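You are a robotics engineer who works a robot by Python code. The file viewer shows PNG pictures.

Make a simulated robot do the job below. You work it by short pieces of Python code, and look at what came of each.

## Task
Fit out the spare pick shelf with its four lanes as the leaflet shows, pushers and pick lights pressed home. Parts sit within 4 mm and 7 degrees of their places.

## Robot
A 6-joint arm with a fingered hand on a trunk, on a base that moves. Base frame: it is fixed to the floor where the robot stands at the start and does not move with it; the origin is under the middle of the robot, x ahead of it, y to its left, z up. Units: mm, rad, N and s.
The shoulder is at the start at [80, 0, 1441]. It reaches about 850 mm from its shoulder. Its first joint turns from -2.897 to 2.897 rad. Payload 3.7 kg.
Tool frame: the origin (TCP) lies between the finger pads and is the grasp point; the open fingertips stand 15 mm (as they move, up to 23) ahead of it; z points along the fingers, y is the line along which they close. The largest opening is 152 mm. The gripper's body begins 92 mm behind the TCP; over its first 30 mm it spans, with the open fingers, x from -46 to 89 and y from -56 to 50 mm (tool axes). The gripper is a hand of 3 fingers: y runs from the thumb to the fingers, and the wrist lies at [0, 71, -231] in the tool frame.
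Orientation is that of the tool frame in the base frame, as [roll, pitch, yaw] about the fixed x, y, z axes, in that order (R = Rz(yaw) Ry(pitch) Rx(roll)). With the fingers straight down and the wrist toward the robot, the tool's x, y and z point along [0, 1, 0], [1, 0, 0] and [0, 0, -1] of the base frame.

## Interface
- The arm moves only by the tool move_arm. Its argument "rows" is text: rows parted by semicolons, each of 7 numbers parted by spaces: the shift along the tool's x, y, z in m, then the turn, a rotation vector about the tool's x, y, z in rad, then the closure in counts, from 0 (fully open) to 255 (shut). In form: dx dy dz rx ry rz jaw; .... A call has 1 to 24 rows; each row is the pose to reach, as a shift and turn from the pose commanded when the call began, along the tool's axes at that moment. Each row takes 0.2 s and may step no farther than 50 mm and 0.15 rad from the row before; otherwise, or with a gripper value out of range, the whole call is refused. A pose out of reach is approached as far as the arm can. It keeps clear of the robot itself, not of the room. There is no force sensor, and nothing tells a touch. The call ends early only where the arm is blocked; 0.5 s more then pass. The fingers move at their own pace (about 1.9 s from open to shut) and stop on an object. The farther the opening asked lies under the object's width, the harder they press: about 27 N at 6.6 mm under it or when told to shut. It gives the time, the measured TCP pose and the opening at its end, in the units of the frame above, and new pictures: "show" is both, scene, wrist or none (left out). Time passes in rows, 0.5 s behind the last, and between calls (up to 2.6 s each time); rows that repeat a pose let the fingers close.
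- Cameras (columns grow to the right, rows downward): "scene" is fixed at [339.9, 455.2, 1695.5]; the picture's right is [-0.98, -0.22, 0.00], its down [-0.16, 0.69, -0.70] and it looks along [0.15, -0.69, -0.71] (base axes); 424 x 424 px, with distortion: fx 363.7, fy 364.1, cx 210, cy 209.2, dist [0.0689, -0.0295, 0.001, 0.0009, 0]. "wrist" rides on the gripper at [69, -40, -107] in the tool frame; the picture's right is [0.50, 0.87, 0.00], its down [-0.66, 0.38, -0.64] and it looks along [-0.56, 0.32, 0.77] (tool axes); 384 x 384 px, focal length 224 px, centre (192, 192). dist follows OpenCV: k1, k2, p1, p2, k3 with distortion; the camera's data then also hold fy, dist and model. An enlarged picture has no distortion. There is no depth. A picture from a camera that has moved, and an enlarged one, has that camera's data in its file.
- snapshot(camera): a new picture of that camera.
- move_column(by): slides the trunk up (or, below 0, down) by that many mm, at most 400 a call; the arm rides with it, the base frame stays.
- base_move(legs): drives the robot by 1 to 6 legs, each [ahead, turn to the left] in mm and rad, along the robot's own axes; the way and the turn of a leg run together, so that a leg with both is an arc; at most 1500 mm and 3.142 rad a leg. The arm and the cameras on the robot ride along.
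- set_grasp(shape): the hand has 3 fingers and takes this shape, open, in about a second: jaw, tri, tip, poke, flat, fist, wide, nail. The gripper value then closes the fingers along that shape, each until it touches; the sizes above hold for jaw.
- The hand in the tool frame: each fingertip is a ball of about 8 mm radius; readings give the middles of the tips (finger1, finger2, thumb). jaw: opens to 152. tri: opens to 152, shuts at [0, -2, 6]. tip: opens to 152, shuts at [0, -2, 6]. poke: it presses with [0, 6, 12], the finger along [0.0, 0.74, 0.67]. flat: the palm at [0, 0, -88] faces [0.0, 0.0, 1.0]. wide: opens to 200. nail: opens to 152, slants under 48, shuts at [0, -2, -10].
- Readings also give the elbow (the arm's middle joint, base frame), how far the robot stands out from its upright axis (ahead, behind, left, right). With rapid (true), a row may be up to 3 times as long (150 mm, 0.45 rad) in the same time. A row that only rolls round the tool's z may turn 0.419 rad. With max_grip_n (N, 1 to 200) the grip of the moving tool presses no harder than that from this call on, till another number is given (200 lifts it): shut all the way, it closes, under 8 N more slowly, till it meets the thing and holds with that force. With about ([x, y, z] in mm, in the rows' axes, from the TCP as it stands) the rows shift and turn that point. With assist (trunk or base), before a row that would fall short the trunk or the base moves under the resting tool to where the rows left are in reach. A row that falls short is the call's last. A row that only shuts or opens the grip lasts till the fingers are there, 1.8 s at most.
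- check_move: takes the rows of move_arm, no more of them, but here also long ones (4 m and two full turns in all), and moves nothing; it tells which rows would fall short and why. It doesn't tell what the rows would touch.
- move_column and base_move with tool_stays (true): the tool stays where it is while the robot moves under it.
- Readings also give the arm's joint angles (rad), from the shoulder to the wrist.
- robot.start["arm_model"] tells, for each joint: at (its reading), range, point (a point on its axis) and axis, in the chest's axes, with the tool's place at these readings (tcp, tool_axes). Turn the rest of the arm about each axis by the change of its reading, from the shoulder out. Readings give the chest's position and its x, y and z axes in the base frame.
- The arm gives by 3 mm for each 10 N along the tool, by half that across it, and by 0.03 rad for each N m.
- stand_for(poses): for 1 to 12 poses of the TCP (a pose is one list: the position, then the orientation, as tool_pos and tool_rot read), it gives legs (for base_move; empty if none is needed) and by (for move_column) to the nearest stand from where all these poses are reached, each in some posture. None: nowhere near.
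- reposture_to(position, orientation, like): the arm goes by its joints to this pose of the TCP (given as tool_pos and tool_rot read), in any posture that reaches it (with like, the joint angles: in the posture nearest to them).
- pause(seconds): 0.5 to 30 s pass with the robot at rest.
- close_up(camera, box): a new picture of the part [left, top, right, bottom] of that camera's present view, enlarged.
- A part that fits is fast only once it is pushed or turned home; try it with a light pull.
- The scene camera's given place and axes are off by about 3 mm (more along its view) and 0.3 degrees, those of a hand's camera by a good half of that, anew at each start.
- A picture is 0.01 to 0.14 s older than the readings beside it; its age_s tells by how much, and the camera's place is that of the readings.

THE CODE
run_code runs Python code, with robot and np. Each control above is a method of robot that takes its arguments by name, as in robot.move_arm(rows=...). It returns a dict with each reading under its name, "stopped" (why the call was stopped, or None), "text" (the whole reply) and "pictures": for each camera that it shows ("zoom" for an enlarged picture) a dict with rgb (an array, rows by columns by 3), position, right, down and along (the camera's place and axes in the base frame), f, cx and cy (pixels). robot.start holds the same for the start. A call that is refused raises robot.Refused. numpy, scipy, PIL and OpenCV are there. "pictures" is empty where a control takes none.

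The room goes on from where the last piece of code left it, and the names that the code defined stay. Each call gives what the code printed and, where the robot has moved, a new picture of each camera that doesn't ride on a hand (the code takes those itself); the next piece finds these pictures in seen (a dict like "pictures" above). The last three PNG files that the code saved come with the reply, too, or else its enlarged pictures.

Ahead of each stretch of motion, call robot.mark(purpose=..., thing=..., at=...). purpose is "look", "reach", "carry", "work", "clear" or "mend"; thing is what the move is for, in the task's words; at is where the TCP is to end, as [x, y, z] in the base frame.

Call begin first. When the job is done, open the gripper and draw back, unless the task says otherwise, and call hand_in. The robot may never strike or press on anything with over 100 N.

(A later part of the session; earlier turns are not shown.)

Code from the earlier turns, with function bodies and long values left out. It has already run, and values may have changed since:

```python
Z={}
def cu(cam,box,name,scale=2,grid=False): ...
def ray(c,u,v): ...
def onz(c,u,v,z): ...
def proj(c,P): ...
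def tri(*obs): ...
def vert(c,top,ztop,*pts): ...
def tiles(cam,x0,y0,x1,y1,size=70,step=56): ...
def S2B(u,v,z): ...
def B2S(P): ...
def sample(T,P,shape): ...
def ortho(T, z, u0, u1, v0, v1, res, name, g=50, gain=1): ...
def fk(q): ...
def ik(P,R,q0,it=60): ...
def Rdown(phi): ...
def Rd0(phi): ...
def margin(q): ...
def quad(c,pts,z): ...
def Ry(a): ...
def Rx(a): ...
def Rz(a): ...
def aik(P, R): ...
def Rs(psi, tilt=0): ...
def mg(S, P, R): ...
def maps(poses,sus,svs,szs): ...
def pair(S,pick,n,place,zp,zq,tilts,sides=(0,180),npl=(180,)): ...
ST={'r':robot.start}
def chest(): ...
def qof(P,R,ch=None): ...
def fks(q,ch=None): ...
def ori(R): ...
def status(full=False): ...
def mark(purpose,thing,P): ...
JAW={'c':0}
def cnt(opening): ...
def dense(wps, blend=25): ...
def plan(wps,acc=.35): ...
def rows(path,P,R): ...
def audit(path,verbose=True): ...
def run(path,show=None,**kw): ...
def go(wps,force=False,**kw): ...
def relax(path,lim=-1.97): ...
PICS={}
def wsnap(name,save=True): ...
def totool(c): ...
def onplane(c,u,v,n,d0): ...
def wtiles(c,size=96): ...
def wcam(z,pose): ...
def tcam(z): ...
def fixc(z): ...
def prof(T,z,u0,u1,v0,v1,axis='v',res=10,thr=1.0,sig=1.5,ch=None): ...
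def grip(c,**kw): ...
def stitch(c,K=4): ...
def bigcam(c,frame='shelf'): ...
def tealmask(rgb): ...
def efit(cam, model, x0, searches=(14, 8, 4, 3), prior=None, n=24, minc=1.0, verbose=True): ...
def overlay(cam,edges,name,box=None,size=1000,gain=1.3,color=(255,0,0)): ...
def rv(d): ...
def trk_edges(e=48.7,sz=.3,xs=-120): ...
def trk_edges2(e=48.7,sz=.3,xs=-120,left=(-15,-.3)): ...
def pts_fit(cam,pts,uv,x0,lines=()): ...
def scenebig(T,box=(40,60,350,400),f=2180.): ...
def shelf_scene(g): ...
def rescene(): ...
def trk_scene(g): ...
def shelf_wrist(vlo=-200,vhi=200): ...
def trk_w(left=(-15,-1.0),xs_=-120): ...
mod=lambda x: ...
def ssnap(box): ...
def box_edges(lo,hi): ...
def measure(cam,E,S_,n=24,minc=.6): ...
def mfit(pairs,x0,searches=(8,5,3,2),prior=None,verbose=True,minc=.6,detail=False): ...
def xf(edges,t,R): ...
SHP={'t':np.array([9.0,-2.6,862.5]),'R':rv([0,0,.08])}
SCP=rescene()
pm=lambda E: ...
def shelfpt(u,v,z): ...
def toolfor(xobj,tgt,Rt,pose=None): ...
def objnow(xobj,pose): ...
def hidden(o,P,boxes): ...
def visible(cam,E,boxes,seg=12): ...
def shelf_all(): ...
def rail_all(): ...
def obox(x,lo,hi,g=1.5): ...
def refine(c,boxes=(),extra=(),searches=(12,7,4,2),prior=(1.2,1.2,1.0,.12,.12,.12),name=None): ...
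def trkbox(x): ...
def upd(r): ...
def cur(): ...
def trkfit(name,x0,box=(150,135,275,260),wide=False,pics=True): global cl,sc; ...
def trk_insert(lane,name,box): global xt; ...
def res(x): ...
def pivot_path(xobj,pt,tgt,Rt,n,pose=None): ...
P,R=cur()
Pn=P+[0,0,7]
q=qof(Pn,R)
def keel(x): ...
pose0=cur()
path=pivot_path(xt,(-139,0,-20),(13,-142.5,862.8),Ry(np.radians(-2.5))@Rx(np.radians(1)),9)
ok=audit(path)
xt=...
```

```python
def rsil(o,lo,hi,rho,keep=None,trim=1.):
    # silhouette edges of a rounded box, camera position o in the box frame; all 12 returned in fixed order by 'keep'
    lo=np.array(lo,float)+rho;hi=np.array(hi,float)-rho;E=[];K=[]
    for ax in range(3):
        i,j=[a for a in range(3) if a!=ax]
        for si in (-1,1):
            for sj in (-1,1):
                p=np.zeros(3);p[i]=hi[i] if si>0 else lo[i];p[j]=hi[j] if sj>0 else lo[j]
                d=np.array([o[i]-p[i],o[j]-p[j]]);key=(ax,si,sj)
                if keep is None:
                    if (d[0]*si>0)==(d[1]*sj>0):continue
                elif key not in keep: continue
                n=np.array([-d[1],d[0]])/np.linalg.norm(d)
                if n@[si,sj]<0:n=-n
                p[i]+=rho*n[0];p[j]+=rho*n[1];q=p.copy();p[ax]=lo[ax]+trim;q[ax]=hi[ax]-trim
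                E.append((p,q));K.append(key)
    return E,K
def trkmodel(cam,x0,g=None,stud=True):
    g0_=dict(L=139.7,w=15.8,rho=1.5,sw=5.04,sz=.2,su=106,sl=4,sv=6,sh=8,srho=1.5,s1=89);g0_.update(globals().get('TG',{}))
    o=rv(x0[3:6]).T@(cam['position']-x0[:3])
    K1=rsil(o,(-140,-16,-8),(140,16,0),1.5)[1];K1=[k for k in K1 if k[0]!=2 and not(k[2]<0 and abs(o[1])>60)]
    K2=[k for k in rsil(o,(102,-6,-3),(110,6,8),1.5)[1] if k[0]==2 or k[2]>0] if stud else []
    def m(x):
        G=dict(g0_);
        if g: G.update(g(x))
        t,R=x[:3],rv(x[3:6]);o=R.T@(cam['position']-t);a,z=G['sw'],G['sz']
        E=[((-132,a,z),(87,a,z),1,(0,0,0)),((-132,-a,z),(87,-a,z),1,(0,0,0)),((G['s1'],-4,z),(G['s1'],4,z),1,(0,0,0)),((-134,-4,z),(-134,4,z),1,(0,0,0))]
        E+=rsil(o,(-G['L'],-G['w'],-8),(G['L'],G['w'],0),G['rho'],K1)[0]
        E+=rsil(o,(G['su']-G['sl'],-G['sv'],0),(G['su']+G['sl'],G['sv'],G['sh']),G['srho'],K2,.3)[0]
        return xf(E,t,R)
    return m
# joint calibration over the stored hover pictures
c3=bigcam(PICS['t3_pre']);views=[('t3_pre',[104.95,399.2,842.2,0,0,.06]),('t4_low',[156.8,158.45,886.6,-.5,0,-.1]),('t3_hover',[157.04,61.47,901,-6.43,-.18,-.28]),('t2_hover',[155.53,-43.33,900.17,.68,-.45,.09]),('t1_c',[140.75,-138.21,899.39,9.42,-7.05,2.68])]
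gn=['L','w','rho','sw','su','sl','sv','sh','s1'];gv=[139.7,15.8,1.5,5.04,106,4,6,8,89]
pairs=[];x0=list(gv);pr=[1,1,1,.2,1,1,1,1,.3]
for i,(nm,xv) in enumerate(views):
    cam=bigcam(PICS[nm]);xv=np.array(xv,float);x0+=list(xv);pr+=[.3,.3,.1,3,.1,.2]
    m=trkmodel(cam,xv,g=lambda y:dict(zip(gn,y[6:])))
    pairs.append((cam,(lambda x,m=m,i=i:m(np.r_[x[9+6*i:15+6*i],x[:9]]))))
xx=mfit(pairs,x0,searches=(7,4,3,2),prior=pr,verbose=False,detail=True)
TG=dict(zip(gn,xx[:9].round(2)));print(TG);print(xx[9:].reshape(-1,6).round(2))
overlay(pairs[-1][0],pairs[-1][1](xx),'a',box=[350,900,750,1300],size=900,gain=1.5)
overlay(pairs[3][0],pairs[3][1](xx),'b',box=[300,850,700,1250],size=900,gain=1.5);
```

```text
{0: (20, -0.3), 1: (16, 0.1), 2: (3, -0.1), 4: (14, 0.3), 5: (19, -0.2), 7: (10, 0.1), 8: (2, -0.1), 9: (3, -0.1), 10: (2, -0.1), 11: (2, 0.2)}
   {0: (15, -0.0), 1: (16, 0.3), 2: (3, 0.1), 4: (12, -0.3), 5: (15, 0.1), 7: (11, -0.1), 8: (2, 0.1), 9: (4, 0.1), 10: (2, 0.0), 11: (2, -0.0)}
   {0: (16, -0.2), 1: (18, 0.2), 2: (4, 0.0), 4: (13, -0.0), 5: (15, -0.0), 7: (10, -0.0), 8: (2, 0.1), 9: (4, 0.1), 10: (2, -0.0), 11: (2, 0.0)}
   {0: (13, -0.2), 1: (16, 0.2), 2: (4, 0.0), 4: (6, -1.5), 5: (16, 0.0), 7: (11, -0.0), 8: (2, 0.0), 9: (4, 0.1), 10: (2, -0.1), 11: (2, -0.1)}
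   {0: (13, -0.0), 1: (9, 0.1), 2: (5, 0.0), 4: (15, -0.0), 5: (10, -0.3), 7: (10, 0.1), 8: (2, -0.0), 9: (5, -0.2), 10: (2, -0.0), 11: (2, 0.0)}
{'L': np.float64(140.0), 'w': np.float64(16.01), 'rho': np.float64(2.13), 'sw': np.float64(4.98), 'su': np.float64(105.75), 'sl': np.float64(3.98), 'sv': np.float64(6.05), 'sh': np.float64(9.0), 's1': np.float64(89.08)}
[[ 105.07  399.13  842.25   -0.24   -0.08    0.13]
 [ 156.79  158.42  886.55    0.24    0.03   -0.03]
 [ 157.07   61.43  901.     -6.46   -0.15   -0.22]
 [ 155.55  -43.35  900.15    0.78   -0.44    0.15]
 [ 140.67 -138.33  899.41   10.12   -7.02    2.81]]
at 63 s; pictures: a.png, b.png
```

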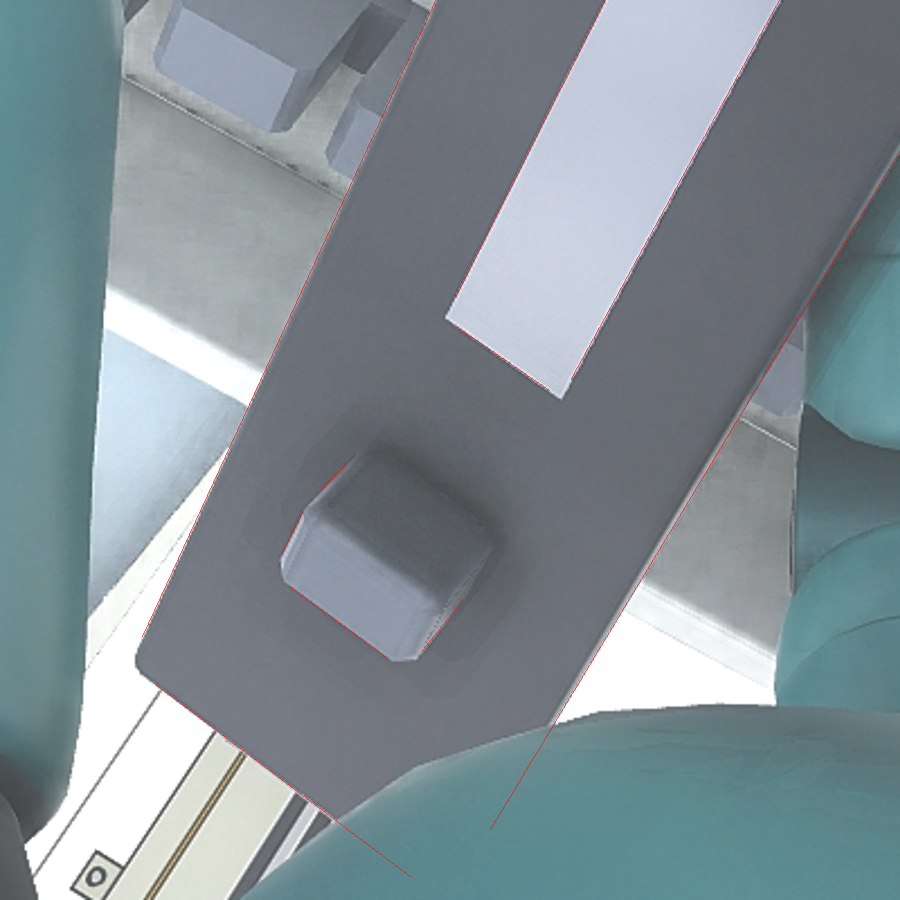

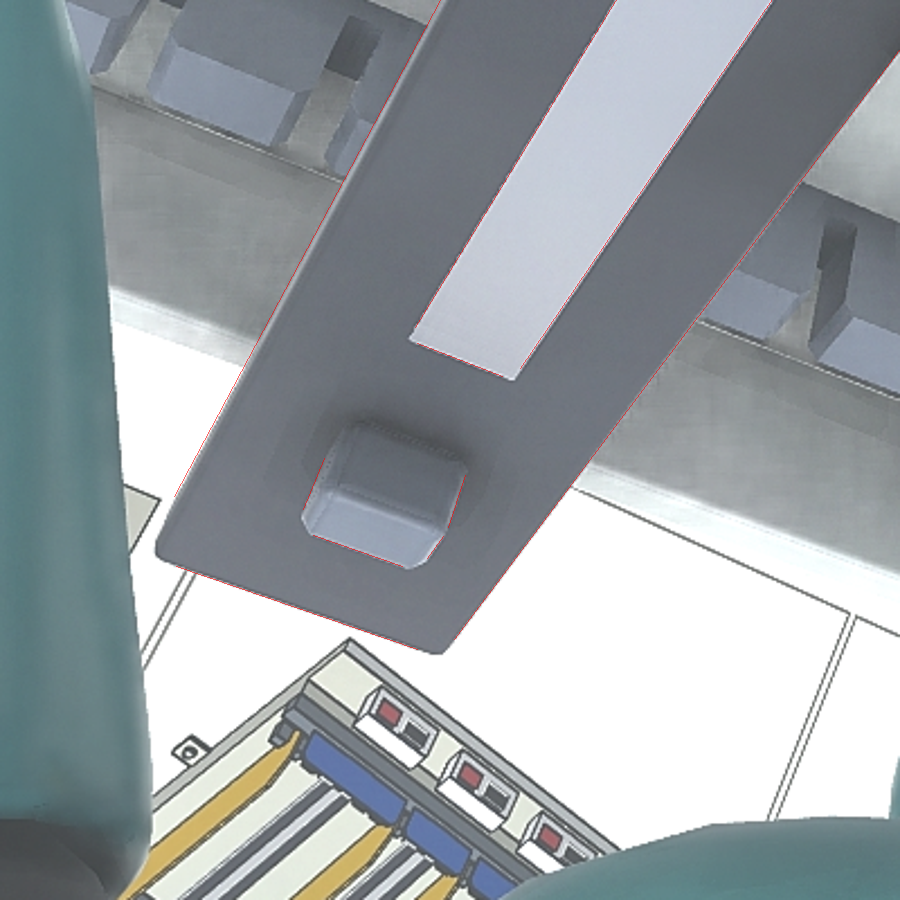

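```python
def deck_edges(cam):
    o=SHP['R'].T@(cam['position']-SHP['t'])
    return xf([e for e,k in zip(*rsil(o,(-7.5,-225,-46),(294.5,225,-16),1.5)) if k[0]==0 and k[2]>0],SHP['t'],SHP['R'])
BASEL=xf([((257.5,-213,-16),(257.5,213,-16))],SHP['t'],SHP['R'])
for nm,xv in (('t1_c',[140.67,-138.33,899.41,10.12,-7.02,2.81]),('t1_d',[139.77,-138.61,905.36,11.01,-9.59,4.68]),('t1_e',[150,-143.4,890.6,.95,-2.2,0])):
    c=PICS[nm];xv=np.array(xv)
    cl=refine(c,[trkbox(xv)],extra=deck_edges(bigcam(c))+BASEL)
    x=mfit([(cl,trkmodel(cl,xv))],xv,searches=(16,10,5,3,2));keel(x)
xt=x;ST['pose']=c['pose']
overlay(cl,trkmodel(cl,xt)(xt)+cl['E'],'a',box=[100,0,1400,1300],size=1300,gain=1.2);
```

```text
fit [-0.51 -0.9   0.49 -0.03  0.05  0.05] sd [0.09 0.16 0.16 0.05 0.08 0.05] n [120] mad [0.05]
fit [ 140.63 -138.28  899.34   10.11   -7.05    2.8 ] sd [0.17 0.02 0.13 0.2  0.05 0.02] n [76] mad [0.15]
keel front [   5.2 -139.9  862.2] rear [ 280.8 -129.5  897.4] roll 9.9
fit [-0.44 -2.31 -0.96 -0.03  0.04  0.04] sd [0.09 0.16 0.17 0.05 0.08 0.05] n [116] mad [0.04]
fit [ 139.75 -138.65  905.39   10.71   -9.52    4.72] sd [0.17 0.02 0.15 0.21 0.07 0.03] n [74] mad [0.23]
keel front [   6.3 -144.   862.1] rear [ 279.5 -125.6  909.9] roll 10.2
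fit [-3.1  -1.21  2.85  0.01  0.07  0.1 ] sd [0.25 0.17 0.16 0.1  0.12 0.08] n [92] mad [0.1]
fit [ 154.43 -143.68  885.     -0.4    -2.85    0.07] sd [0.17 0.03 0.17 0.26 0.07 0.02] n [79] mad [0.4]
keel front [  16.6 -144.   858.1] rear [ 294.3 -143.6  871.9] roll -0.4
at 63 s; pictures: a.png
```

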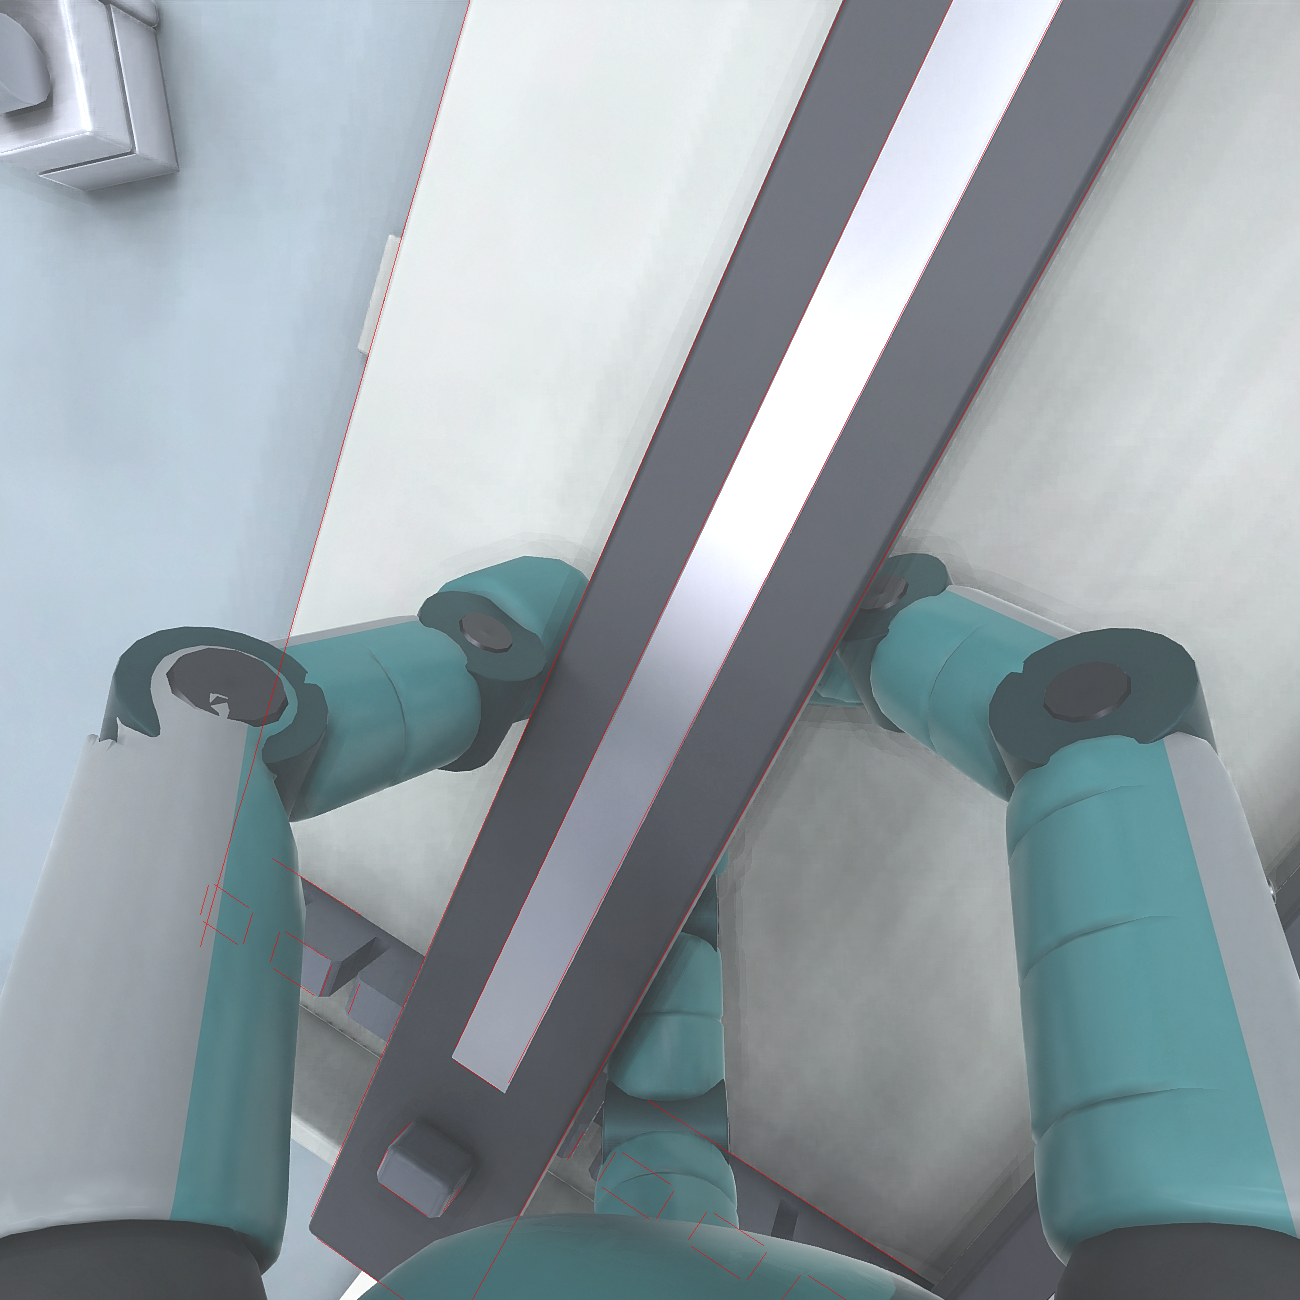

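```python
c=PICS['t1_e'];E=cl['E']+xf(box_edges((289.5,-225,-16),(294.5,225,9)),SHP['t'],SHP['R'])
overlay(cl,E,'a',box=[350,820,1100,1280],size=1300,gain=1.5)
cr=dict(c);cr['pose']=(c['pose_read'][0]+[-.3,1.2,1.0],c['pose_read'][1]);c2=bigcam(cr)
overlay(c2,E,'b',box=[350,820,1100,1280],size=1300,gain=1.5)
overlay(c2,E,'c',box=[350,0,650,600],size=700,gain=1.1);
```

```text
at 63 s; pictures: a.png, b.png, c.png
```

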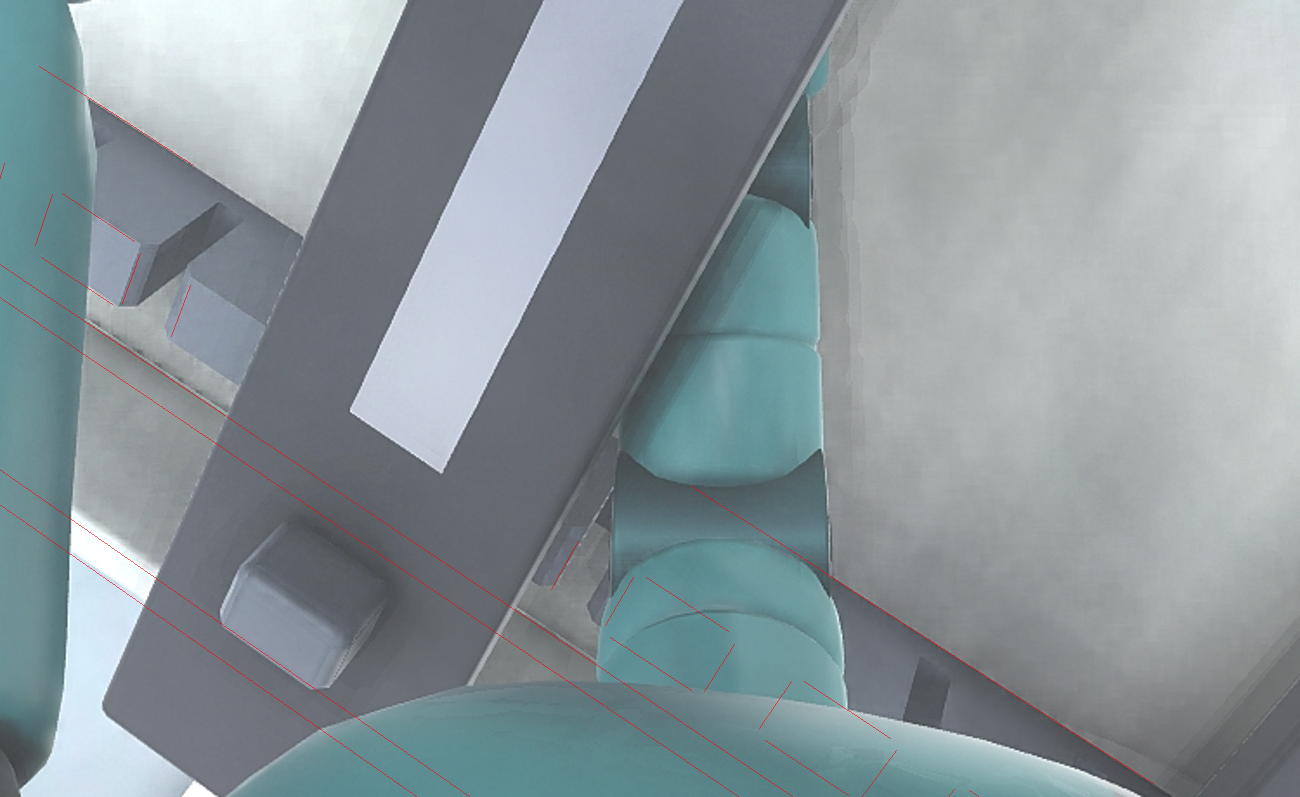

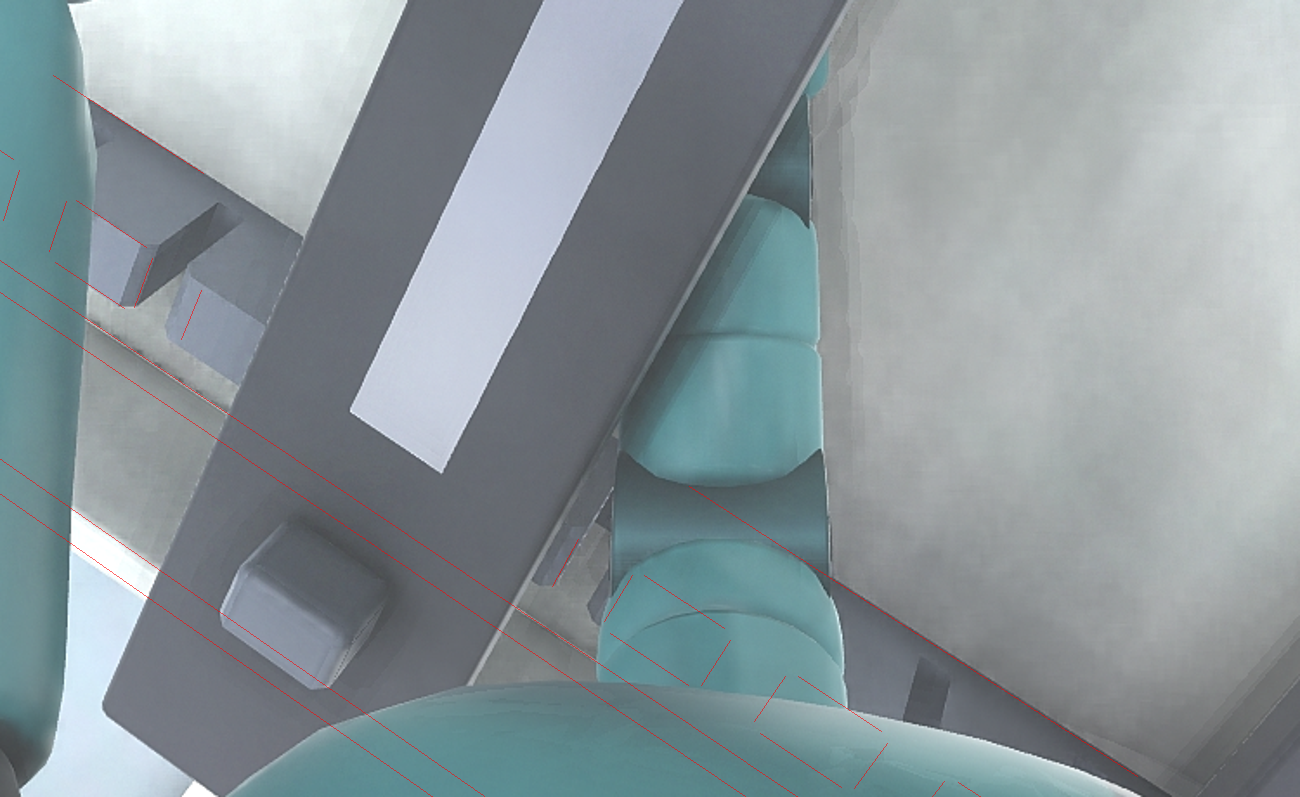

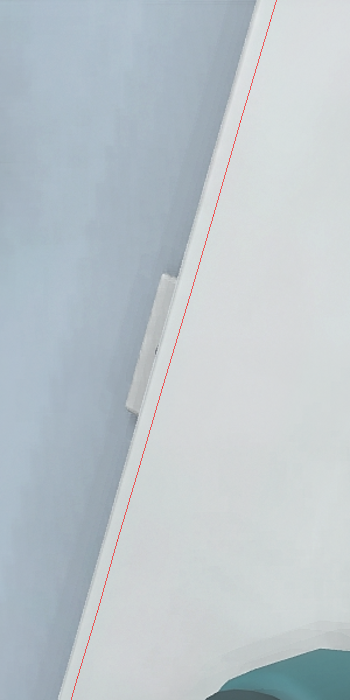

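```python
pose0=cur()
def tipsw(P,R): return (P+np.array(ST['r']['fingertips'])@R.T).round(1)
print(tipsw(*pose0))
xa=xt.copy();xa[:3]=[157.3,-142.6,883.5];xa[3:]=[0,-2.4,.08]
Pa,Ra=toolfor(xt,xa[:3],rv(xa[3:]))
Pb,Rb=toolfor(xt,np.array([157.4,-142.5,877.0]),rv([0,-.2,.08]));print(tipsw(Pb,Rb),Pb,ori(Rb))
path=plan([dict(P=Pa,R=Ra,v=.08,b=1),dict(P=Pb,R=Rb,v=.08)]);ok=audit(path)
if ok:
    run(path);status()
    x0=objnow(xt,pose0);c=wsnap('t1_f',False);stitch(c);pr=c['pose']
    cl=refine(c,[trkbox(x0)],extra=deck_edges(bigcam(c))+BASEL,searches=(20,12,7,4,2),prior=(2,2,2,.15,.15,.15));ST['pose']=c['pose'];x0=objnow(x0,pr)
    xt=mfit([(cl,trkmodel(cl,x0))],x0,searches=(24,16,10,5,3,2));keel(xt);print(tipsw(*cur()))
    overlay(cl,trkmodel(cl,xt)(xt)+cl['E'],'a',box=[100,0,1400,1300],size=1100,gain=1.2);
    cu('scene',[215,130,285,200],'b',2)
```

```text
[[ 165.9 -135.7  864.8]
 [ 198.  -141.8  858.8]
 [ 179.8 -164.2  874.4]]
[[ 167.9 -134.3  856.4]
 [ 199.8 -140.4  848.9]
 [ 182.2 -162.9  865. ]] [ 185.49027687 -143.51154475  861.82842675] psi 86.16 rx 27.07 tilt -14.16
rows 5 min margin 0.53 at 4 elbow min 0.56 max dq 0.05 zmin 862 end q [-0.95  0.78  0.    0.56 -1.21 -1.45 -1.62]
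t 63.8 stopped None | P [ 183.7 -144.9  868.4] psi 85.92 rx 27.03 tilt -13.36 | open 22.0 q [-0.949, 0.745, 0.0, 0.668, -1.203, -1.464, -1.67]
   S [-234.  176. 1338.] h -72.7 tips [[17.3, 9.6, 5.7], [-12.6, 6.7, 4.4], [-1.2, -19.0, 6.8]]
fit [-3.75 -1.34  3.1  -0.    0.06  0.04] sd [0.27 0.18 0.15 0.13 0.14 0.1 ] n [87] mad [0.1]
fit [ 158.79 -143.14  879.17   -0.14   -3.36    1.19] sd [0.17 0.03 0.16 0.26 0.08 0.02] n [75] mad [0.45]
keel front [  21.2 -146.1  851.1] rear [ 298.7 -140.3  867.4] roll -0.2
[[ 169.9 -134.4  859.6]
 [ 198.8 -141.7  855.8]
 [ 185.5 -163.5  867.8]]
at 64 s; pictures: scene, a.png, b.png
```

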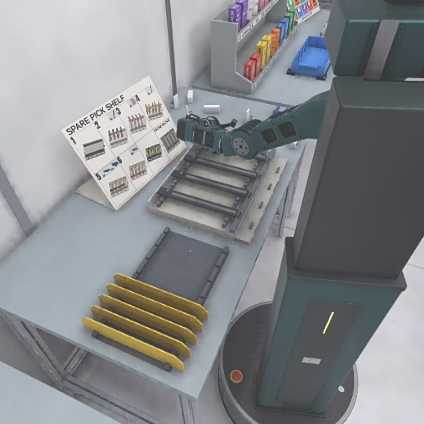

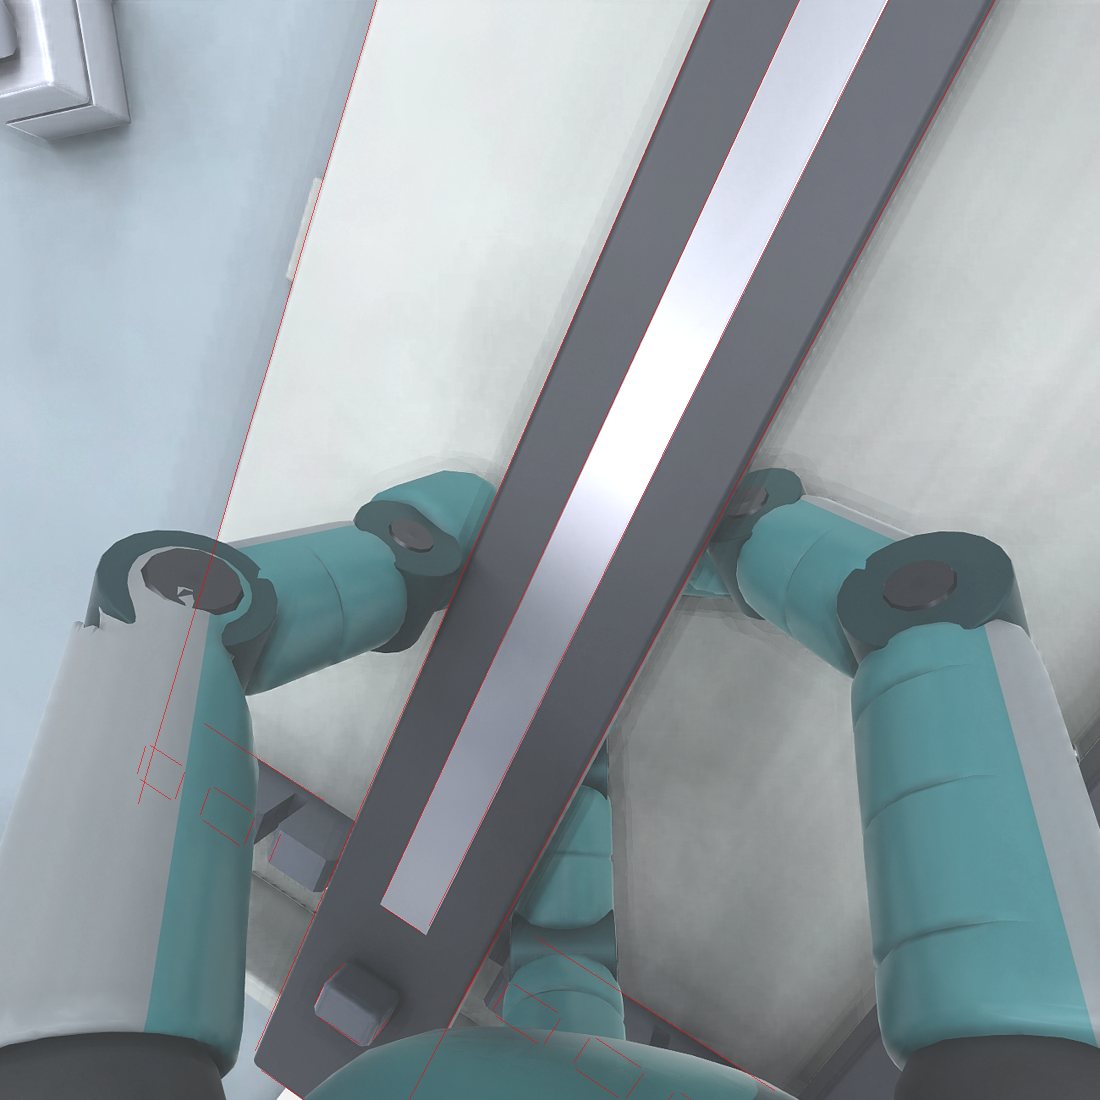

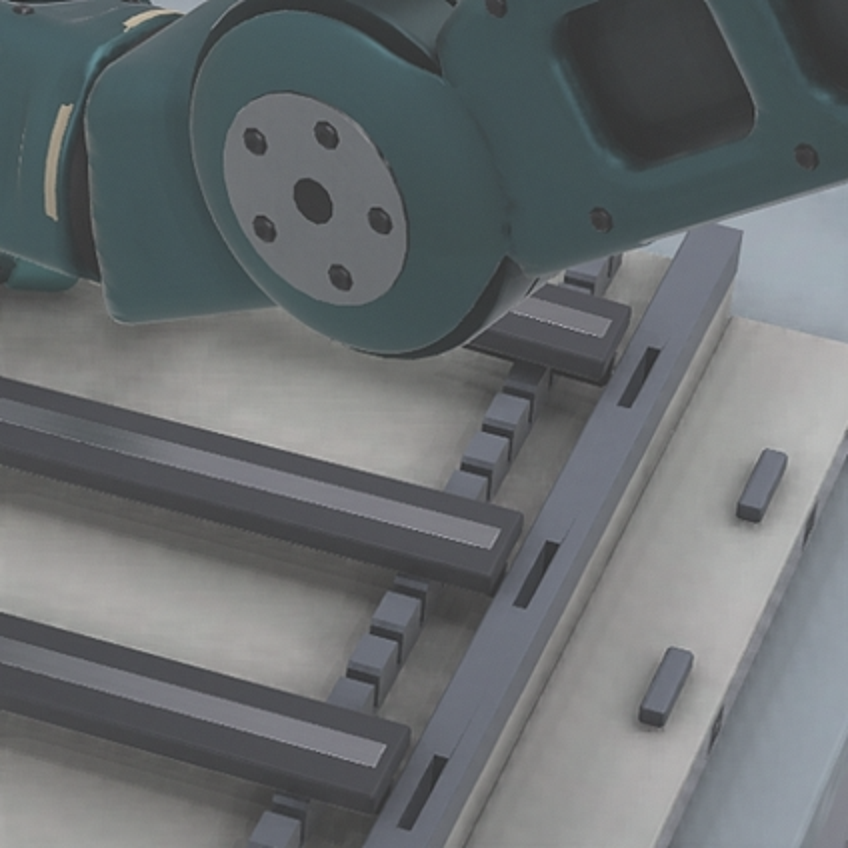

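```python
sc=ssnap((200,125,270,195))
zb=dict(Z['b']);zb=fixc(zb);zb.update(SCP)
for z in (871,877,883): print(z,[onz(zb,*q,z).round(1) for q in [(613,319),(603,338),(502,531),(491,551),(387,744),(376,768)]])
def front_edges(cam,x0):
    o=rv(x0[3:6]).T@(cam['position']-x0[:3])
    return lambda x:xf([((-132,5,.2),(-108,5,.2),1,(-120,0,0)),((-132,-5,.2),(-108,-5,.2),1,(-120,0,0)),((-134,-4,.2),(-134,4,.2),1,(0,0,0))],x[:3],rv(x[3:6]))
x0=np.array([155,-143,885,0,-1,1.2])
x=mfit([(cl,trkmodel(cl,x0)),(sc,front_edges(sc,x0))],x0,searches=(24,16,10,5,3,2),detail=True);keel(x)
TRK=box_edges((-140,-16,-8),(140,16,0))+box_edges((-134,-5,0),(89,5,0))+box_edges((-139,0,-20),(139,0,-8))
overlay(sc,xf(TRK,x[:3],rv(x[3:]))+xf(shelf_wrist(-200,-100),SHP['t'],SHP['R']),'b',box=[230,60,419,250],size=1100,gain=1.5)
overlay(cl,trkmodel(cl,x)(x),'a',box=[100,0,1400,1300],size=1100,gain=1.2);
```

```text
871 [array([  22.6, -156. ,  871. ]), array([  22.5, -145.8,  871. ]), array([ 21.7, -47. , 871. ]), array([ 21.8, -37.2, 871. ]), array([ 21.8,  52. , 871. ]), array([ 21.3,  62.3, 871. ])]
877 [array([  20.7, -148.1,  877. ]), array([  20.7, -137.9,  877. ]), array([ 19.9, -39.9, 877. ]), array([ 19.9, -30.2, 877. ]), array([ 20. ,  58.4, 877. ]), array([ 19.5,  68.6, 877. ])]
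883 [array([  18.9, -140.2,  883. ]), array([  18.8, -130.1,  883. ]), array([ 18. , -32.8, 883. ]), array([ 18.1, -23.1, 883. ]), array([ 18.1,  64.7, 883. ]), array([ 17.7,  74.9, 883. ])]
fit [ 158.91 -143.18  878.91    0.18   -3.45    1.2 ] sd [0.16 0.03 0.18 0.28 0.08 0.02] n [74, 1] mad [0.43, 0.16]
   {0: (15, -0.1), 1: (15, 0.1), 2: (5, -0.4), 4: (10, -0.2), 5: (15, 0.1), 7: (4, -0.1), 8: (2, 1.2), 9: (4, 0.9), 10: (2, 0.4), 11: (2, -0.8)}
   {2: (1, 0.2)}
keel front [  21.4 -146.   850.6] rear [ 298.8 -140.2  867.3] roll 0.1
at 64 s; pictures: b.png, a.png
```

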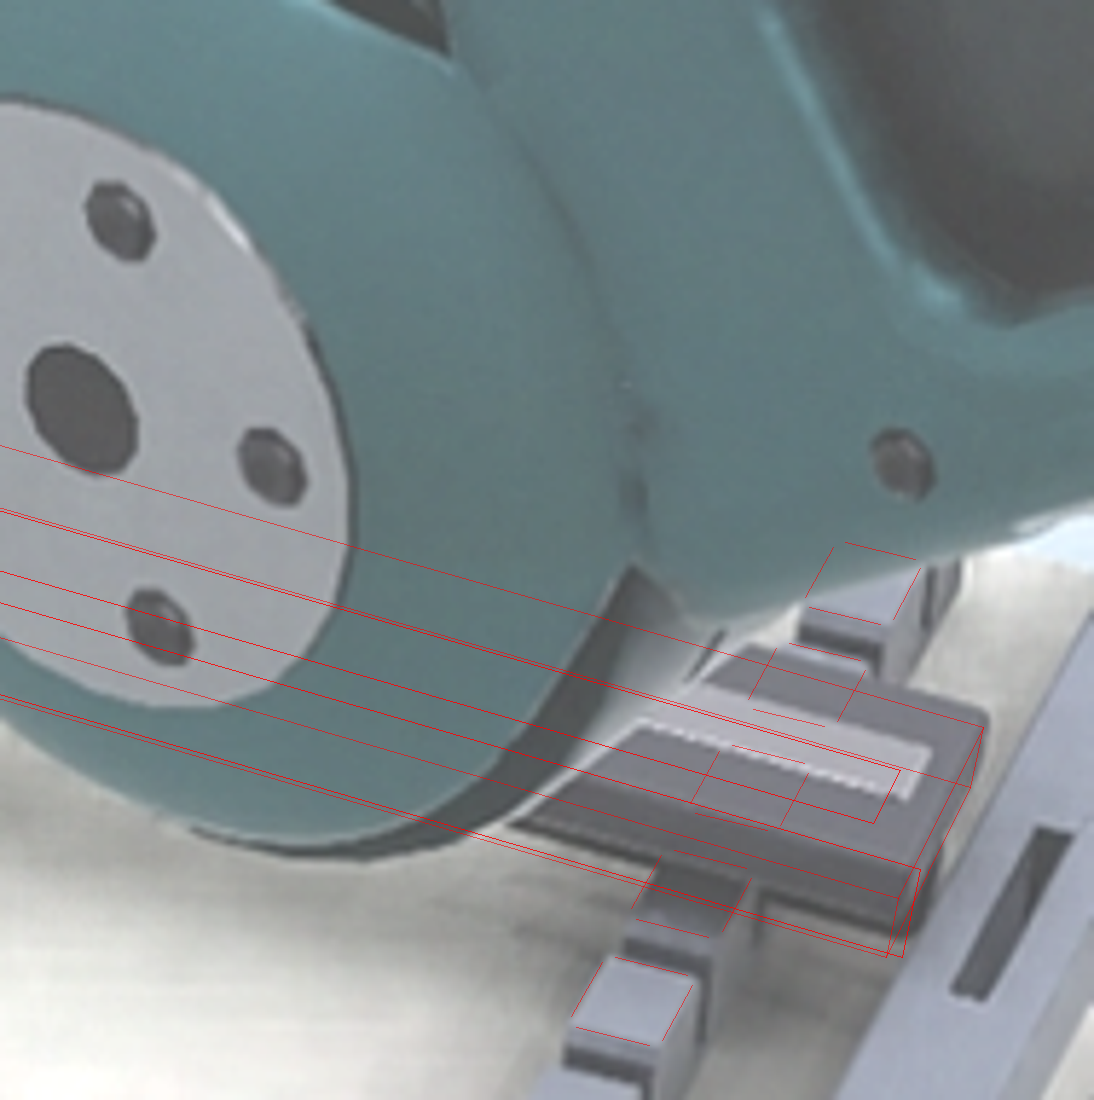

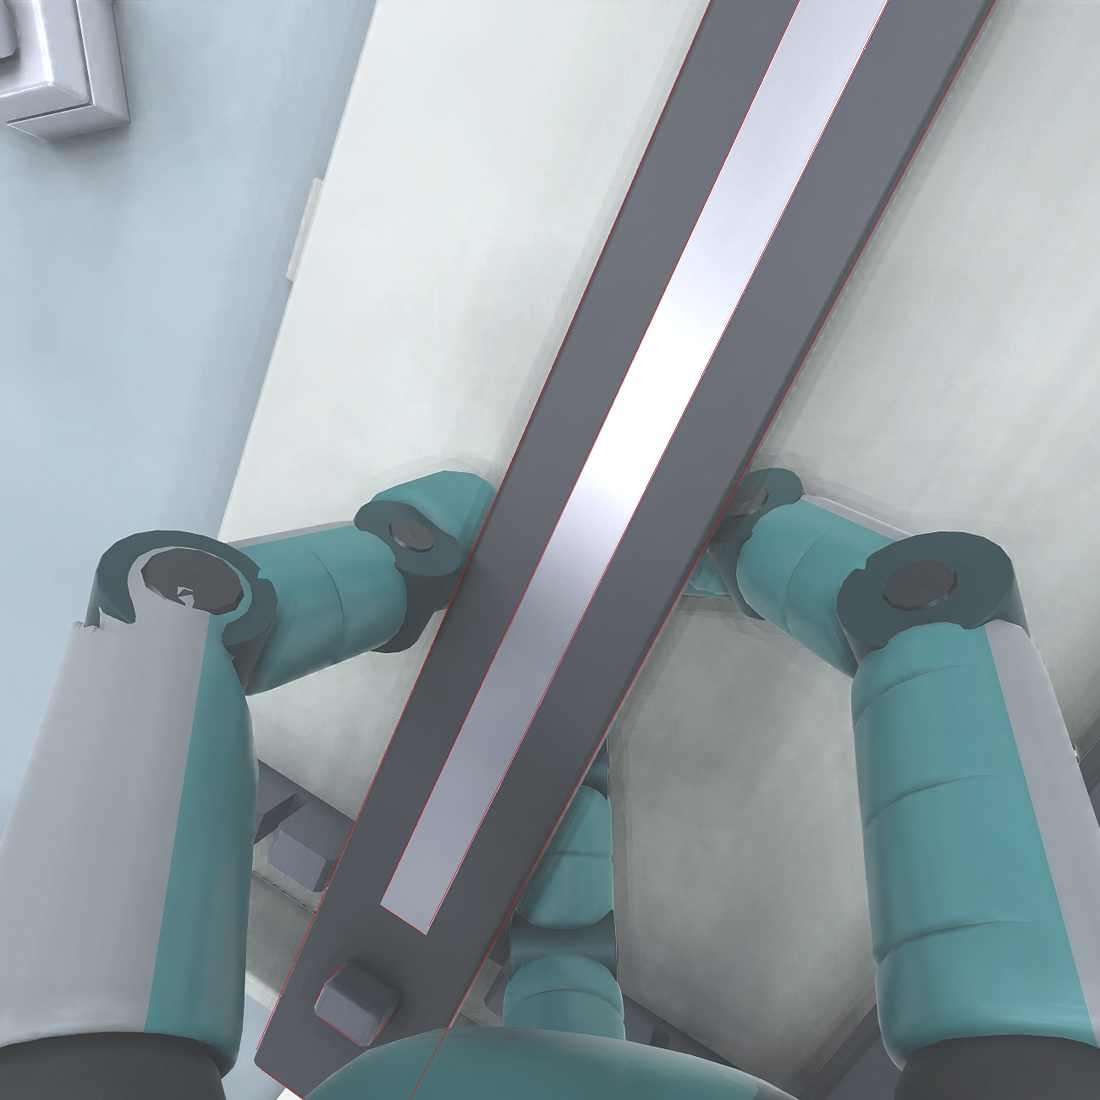

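```python
def front_edges(cam,x0):
    def m(x):
        o=rv(x[3:6]).T@(cam['position']-x[:3])
        E=[((-132,5,.2),(-106,5,.2),1,(-120,0,0)),((-132,-5,.2),(-106,-5,.2),1,(-120,0,0)),((-134,-4,.2),(-134,4,.2),1,(0,0,0))]
        for (a,b),k in zip(*rsil(o,(-140,-16,-8),(140,16,0),2.1,[(0,-1,1),(0,1,-1)])):
            b=b.copy();b[0]=-106 if k[1]<0 else -85
            if k[1]>0:a=a.copy();a[0]=-108
            E.append((a,b))
        return xf(E,x[:3],rv(x[3:6]))
    return m
for r0 in (3,7,11):
    x0=np.array([156,-143.5,881,r0,-2.6,1.2])
    x=mfit([(cl,trkmodel(cl,x0))]+[(sc,front_edges(sc,x0))]*3,x0,searches=(10,6,4,3,2),detail=(r0==7));keel(x)
    if r0==7: x7=x
x=x7
overlay(sc,xf(TRK,x[:3],rv(x[3:])),'b',box=[300,140,419,250],size=1000,gain=1.7)
overlay(cl,trkmodel(cl,x)(x),'a',box=[350,950,750,1350],size=1000,gain=1.7);
```

```text
fit [ 159.63 -142.98  880.09    0.35   -2.08    0.97] sd [0.24 0.03 0.14 0.3  0.08 0.03] n [57, 11, 11, 11] mad [0.47, 0.15, 0.15, 0.15]
keel front [  21.5 -145.2  855.1] rear [ 299.2 -140.5  865.1] roll 0.3
fit [ 155.58 -143.1   879.59   -0.86   -1.96    1.02] sd [0.16 0.03 0.1  0.31 0.05 0.02] n [51, 12, 12, 12] mad [0.44, 0.14, 0.14, 0.14]
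   {0: (15, -0.1), 1: (11, -1.1), 4: (9, -0.1), 5: (12, -0.1), 9: (4, -0.1)}
   {0: (4, 0.1), 1: (4, 0.0), 2: (2, 0.0), 3: (1, 1.5), 4: (1, -2.1)}
   {0: (4, 0.1), 1: (4, 0.0), 2: (2, 0.0), 3: (1, 1.5), 4: (1, -2.1)}
   {0: (4, 0.1), 1: (4, 0.0), 2: (2, 0.0), 3: (1, 1.5), 4: (1, -2.1)}
keel front [  17.4 -145.9  854.9] rear [ 295.2 -140.9  864.3] roll -0.9
fit [ 155.6  -143.11  879.53   -0.76   -1.98    1.03] sd [0.16 0.03 0.1  0.3  0.05 0.02] n [54, 14, 14, 14] mad [0.41, 0.35, 0.35, 0.35]
keel front [  17.4 -145.9  854.7] rear [ 295.2 -140.8  864.3] roll -0.8
at 64 s; pictures: b.png, a.png
```

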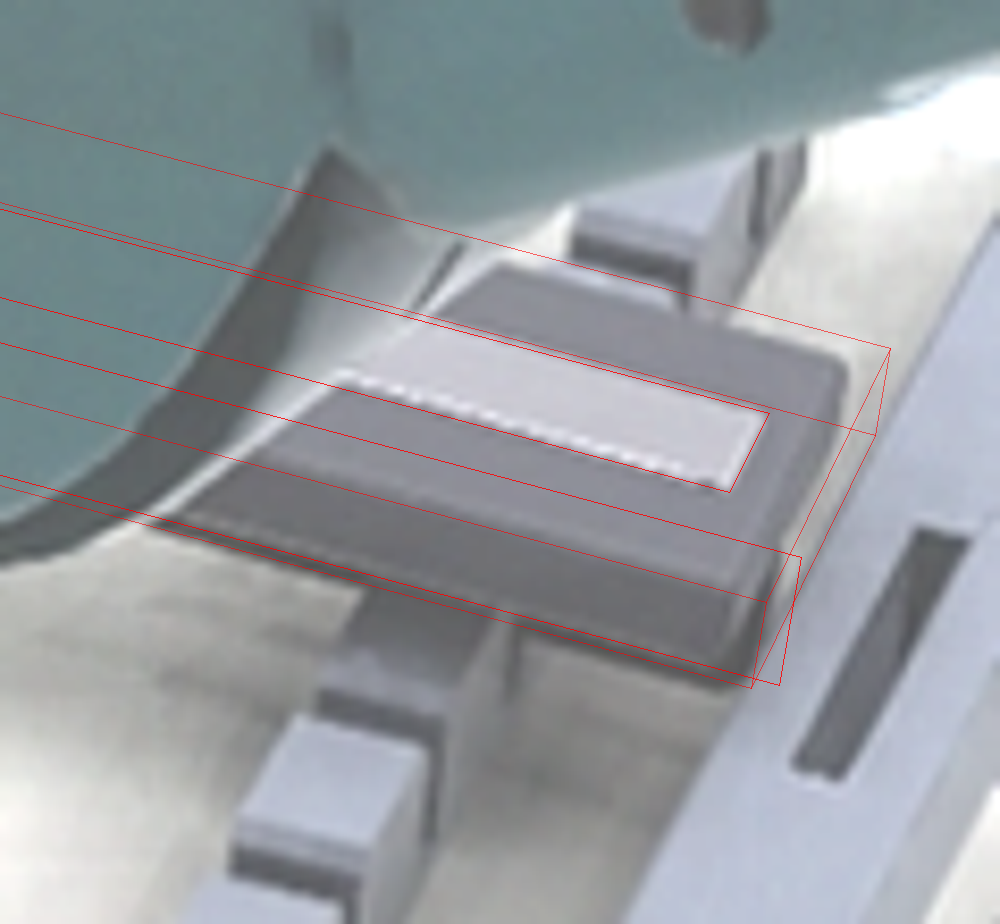

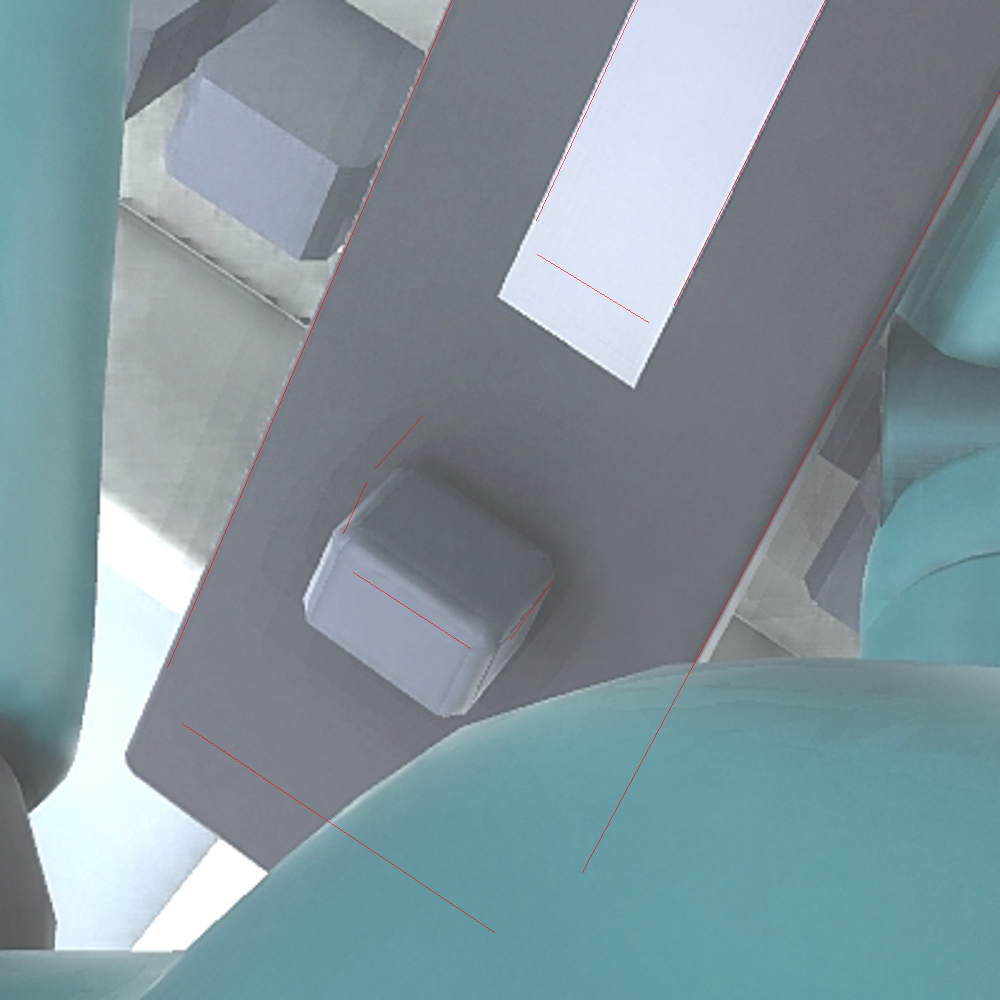

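```python
def joint(c,objm,x0,Eworld,others=(),searches=(12,8,5,3,2),cprior=(4,4,4,.3,.3,.3),oprior=None,detail=False):
    # objm(cam,x)->edges in the world; solves the object (x) and the camera's correction together
    cam=bigcam(c);P,R=c['pose'];n=len(x0)
    def T(E,y): return xf(E,P+y[:3]-rv(y[3:])@P,rv(y[3:]))
    pairs=[(cam,lambda x:T(Eworld,x[n:])),(cam,lambda x:T(objm(x[:n]),x[n:]))]+[(cm,(lambda x,m=m:m(x[:n]))) for cm,m in others]
    x=mfit(pairs,np.r_[x0,np.zeros(6)],searches=searches,prior=np.r_[oprior if oprior is not None else [50]*n,cprior],detail=detail)
    y=x[n:];D=rv(y[3:]);c['pose']=(P-D.T@y[:3],D.T@R)
    return x[:n]
c=PICS['t1_f'];print(c['pose'][0],c['pose_read'][0])
x0=np.array([156,-143.2,882,3,-3.3,1.1]);m0=trkmodel(cl,x0)
mm=lambda x:[e for i,e in enumerate(m0(x)) if i!=5]
x=joint(c,mm,x0,cl['E'],[(sc,front_edges(sc,x0))]*3,searches=(20,12,8,5,3,2),detail=True);keel(x);print(c['pose'][0])
c2=bigcam(c)
overlay(sc,xf(TRK,x[:3],rv(x[3:])),'b',box=[300,140,419,250],size=800,gain=1.7)
overlay(c2,m0(x)+cl['E'],'a',box=[350,950,750,1350],size=1000,gain=1.7);
```

```text
[ 187.4070377  -143.57649095  865.3050522 ] [ 183.65349597 -144.91582688  868.4       ]
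fit [ 155.3  -141.33  883.16    1.79   -3.18    1.31    1.98   -1.53   -2.23   -0.06    0.07   -0.05] sd [0.15 0.19 0.16 0.22 0.07 0.06 0.15 0.13 0.13 0.08 0.08 0.07] n [84, 59, 10, 10, 10] mad [0.08, 0.2, 0.13, 0.13, 0.13]
   {39: (3, -0.1), 8: (1, -0.2), 40: (5, -0.0), 10: (1, -0.1), 43: (5, -0.0), 12: (3, -0.0), 44: (6, -0.0), 45: (3, 0.1), 22: (4, -0.2), 23: (7, 0.0), 24: (8, 0.1), 25: (6, 0.4), 26: (5, 0.1), 27: (7, -0.1), 28: (6, -0.1), 29: (6, -0.1), 30: (6, 0.1), 31: (2, 0.2)}
   {0: (14, 0.0), 1: (9, 0.1), 2: (5, 0.1), 4: (16, 0.0), 6: (4, 0.2), 7: (2, 0.2), 8: (5, -0.3), 9: (2, -0.1), 10: (2, -0.1)}
   {0: (4, -0.1), 1: (2, 0.3), 2: (2, -0.1), 3: (2, 0.2)}
   {0: (4, -0.1), 1: (2, 0.3), 2: (2, -0.1), 3: (2, 0.2)}
   {0: (4, -0.1), 1: (2, 0.3), 2: (2, -0.1), 3: (2, 0.2)}
keel front [  17.7 -143.7  855.4] rear [ 295.2 -137.6  870.9] roll 1.8
[ 185.42307749 -142.04765057  867.5345808 ]
at 64 s; pictures: b.png, a.png
```

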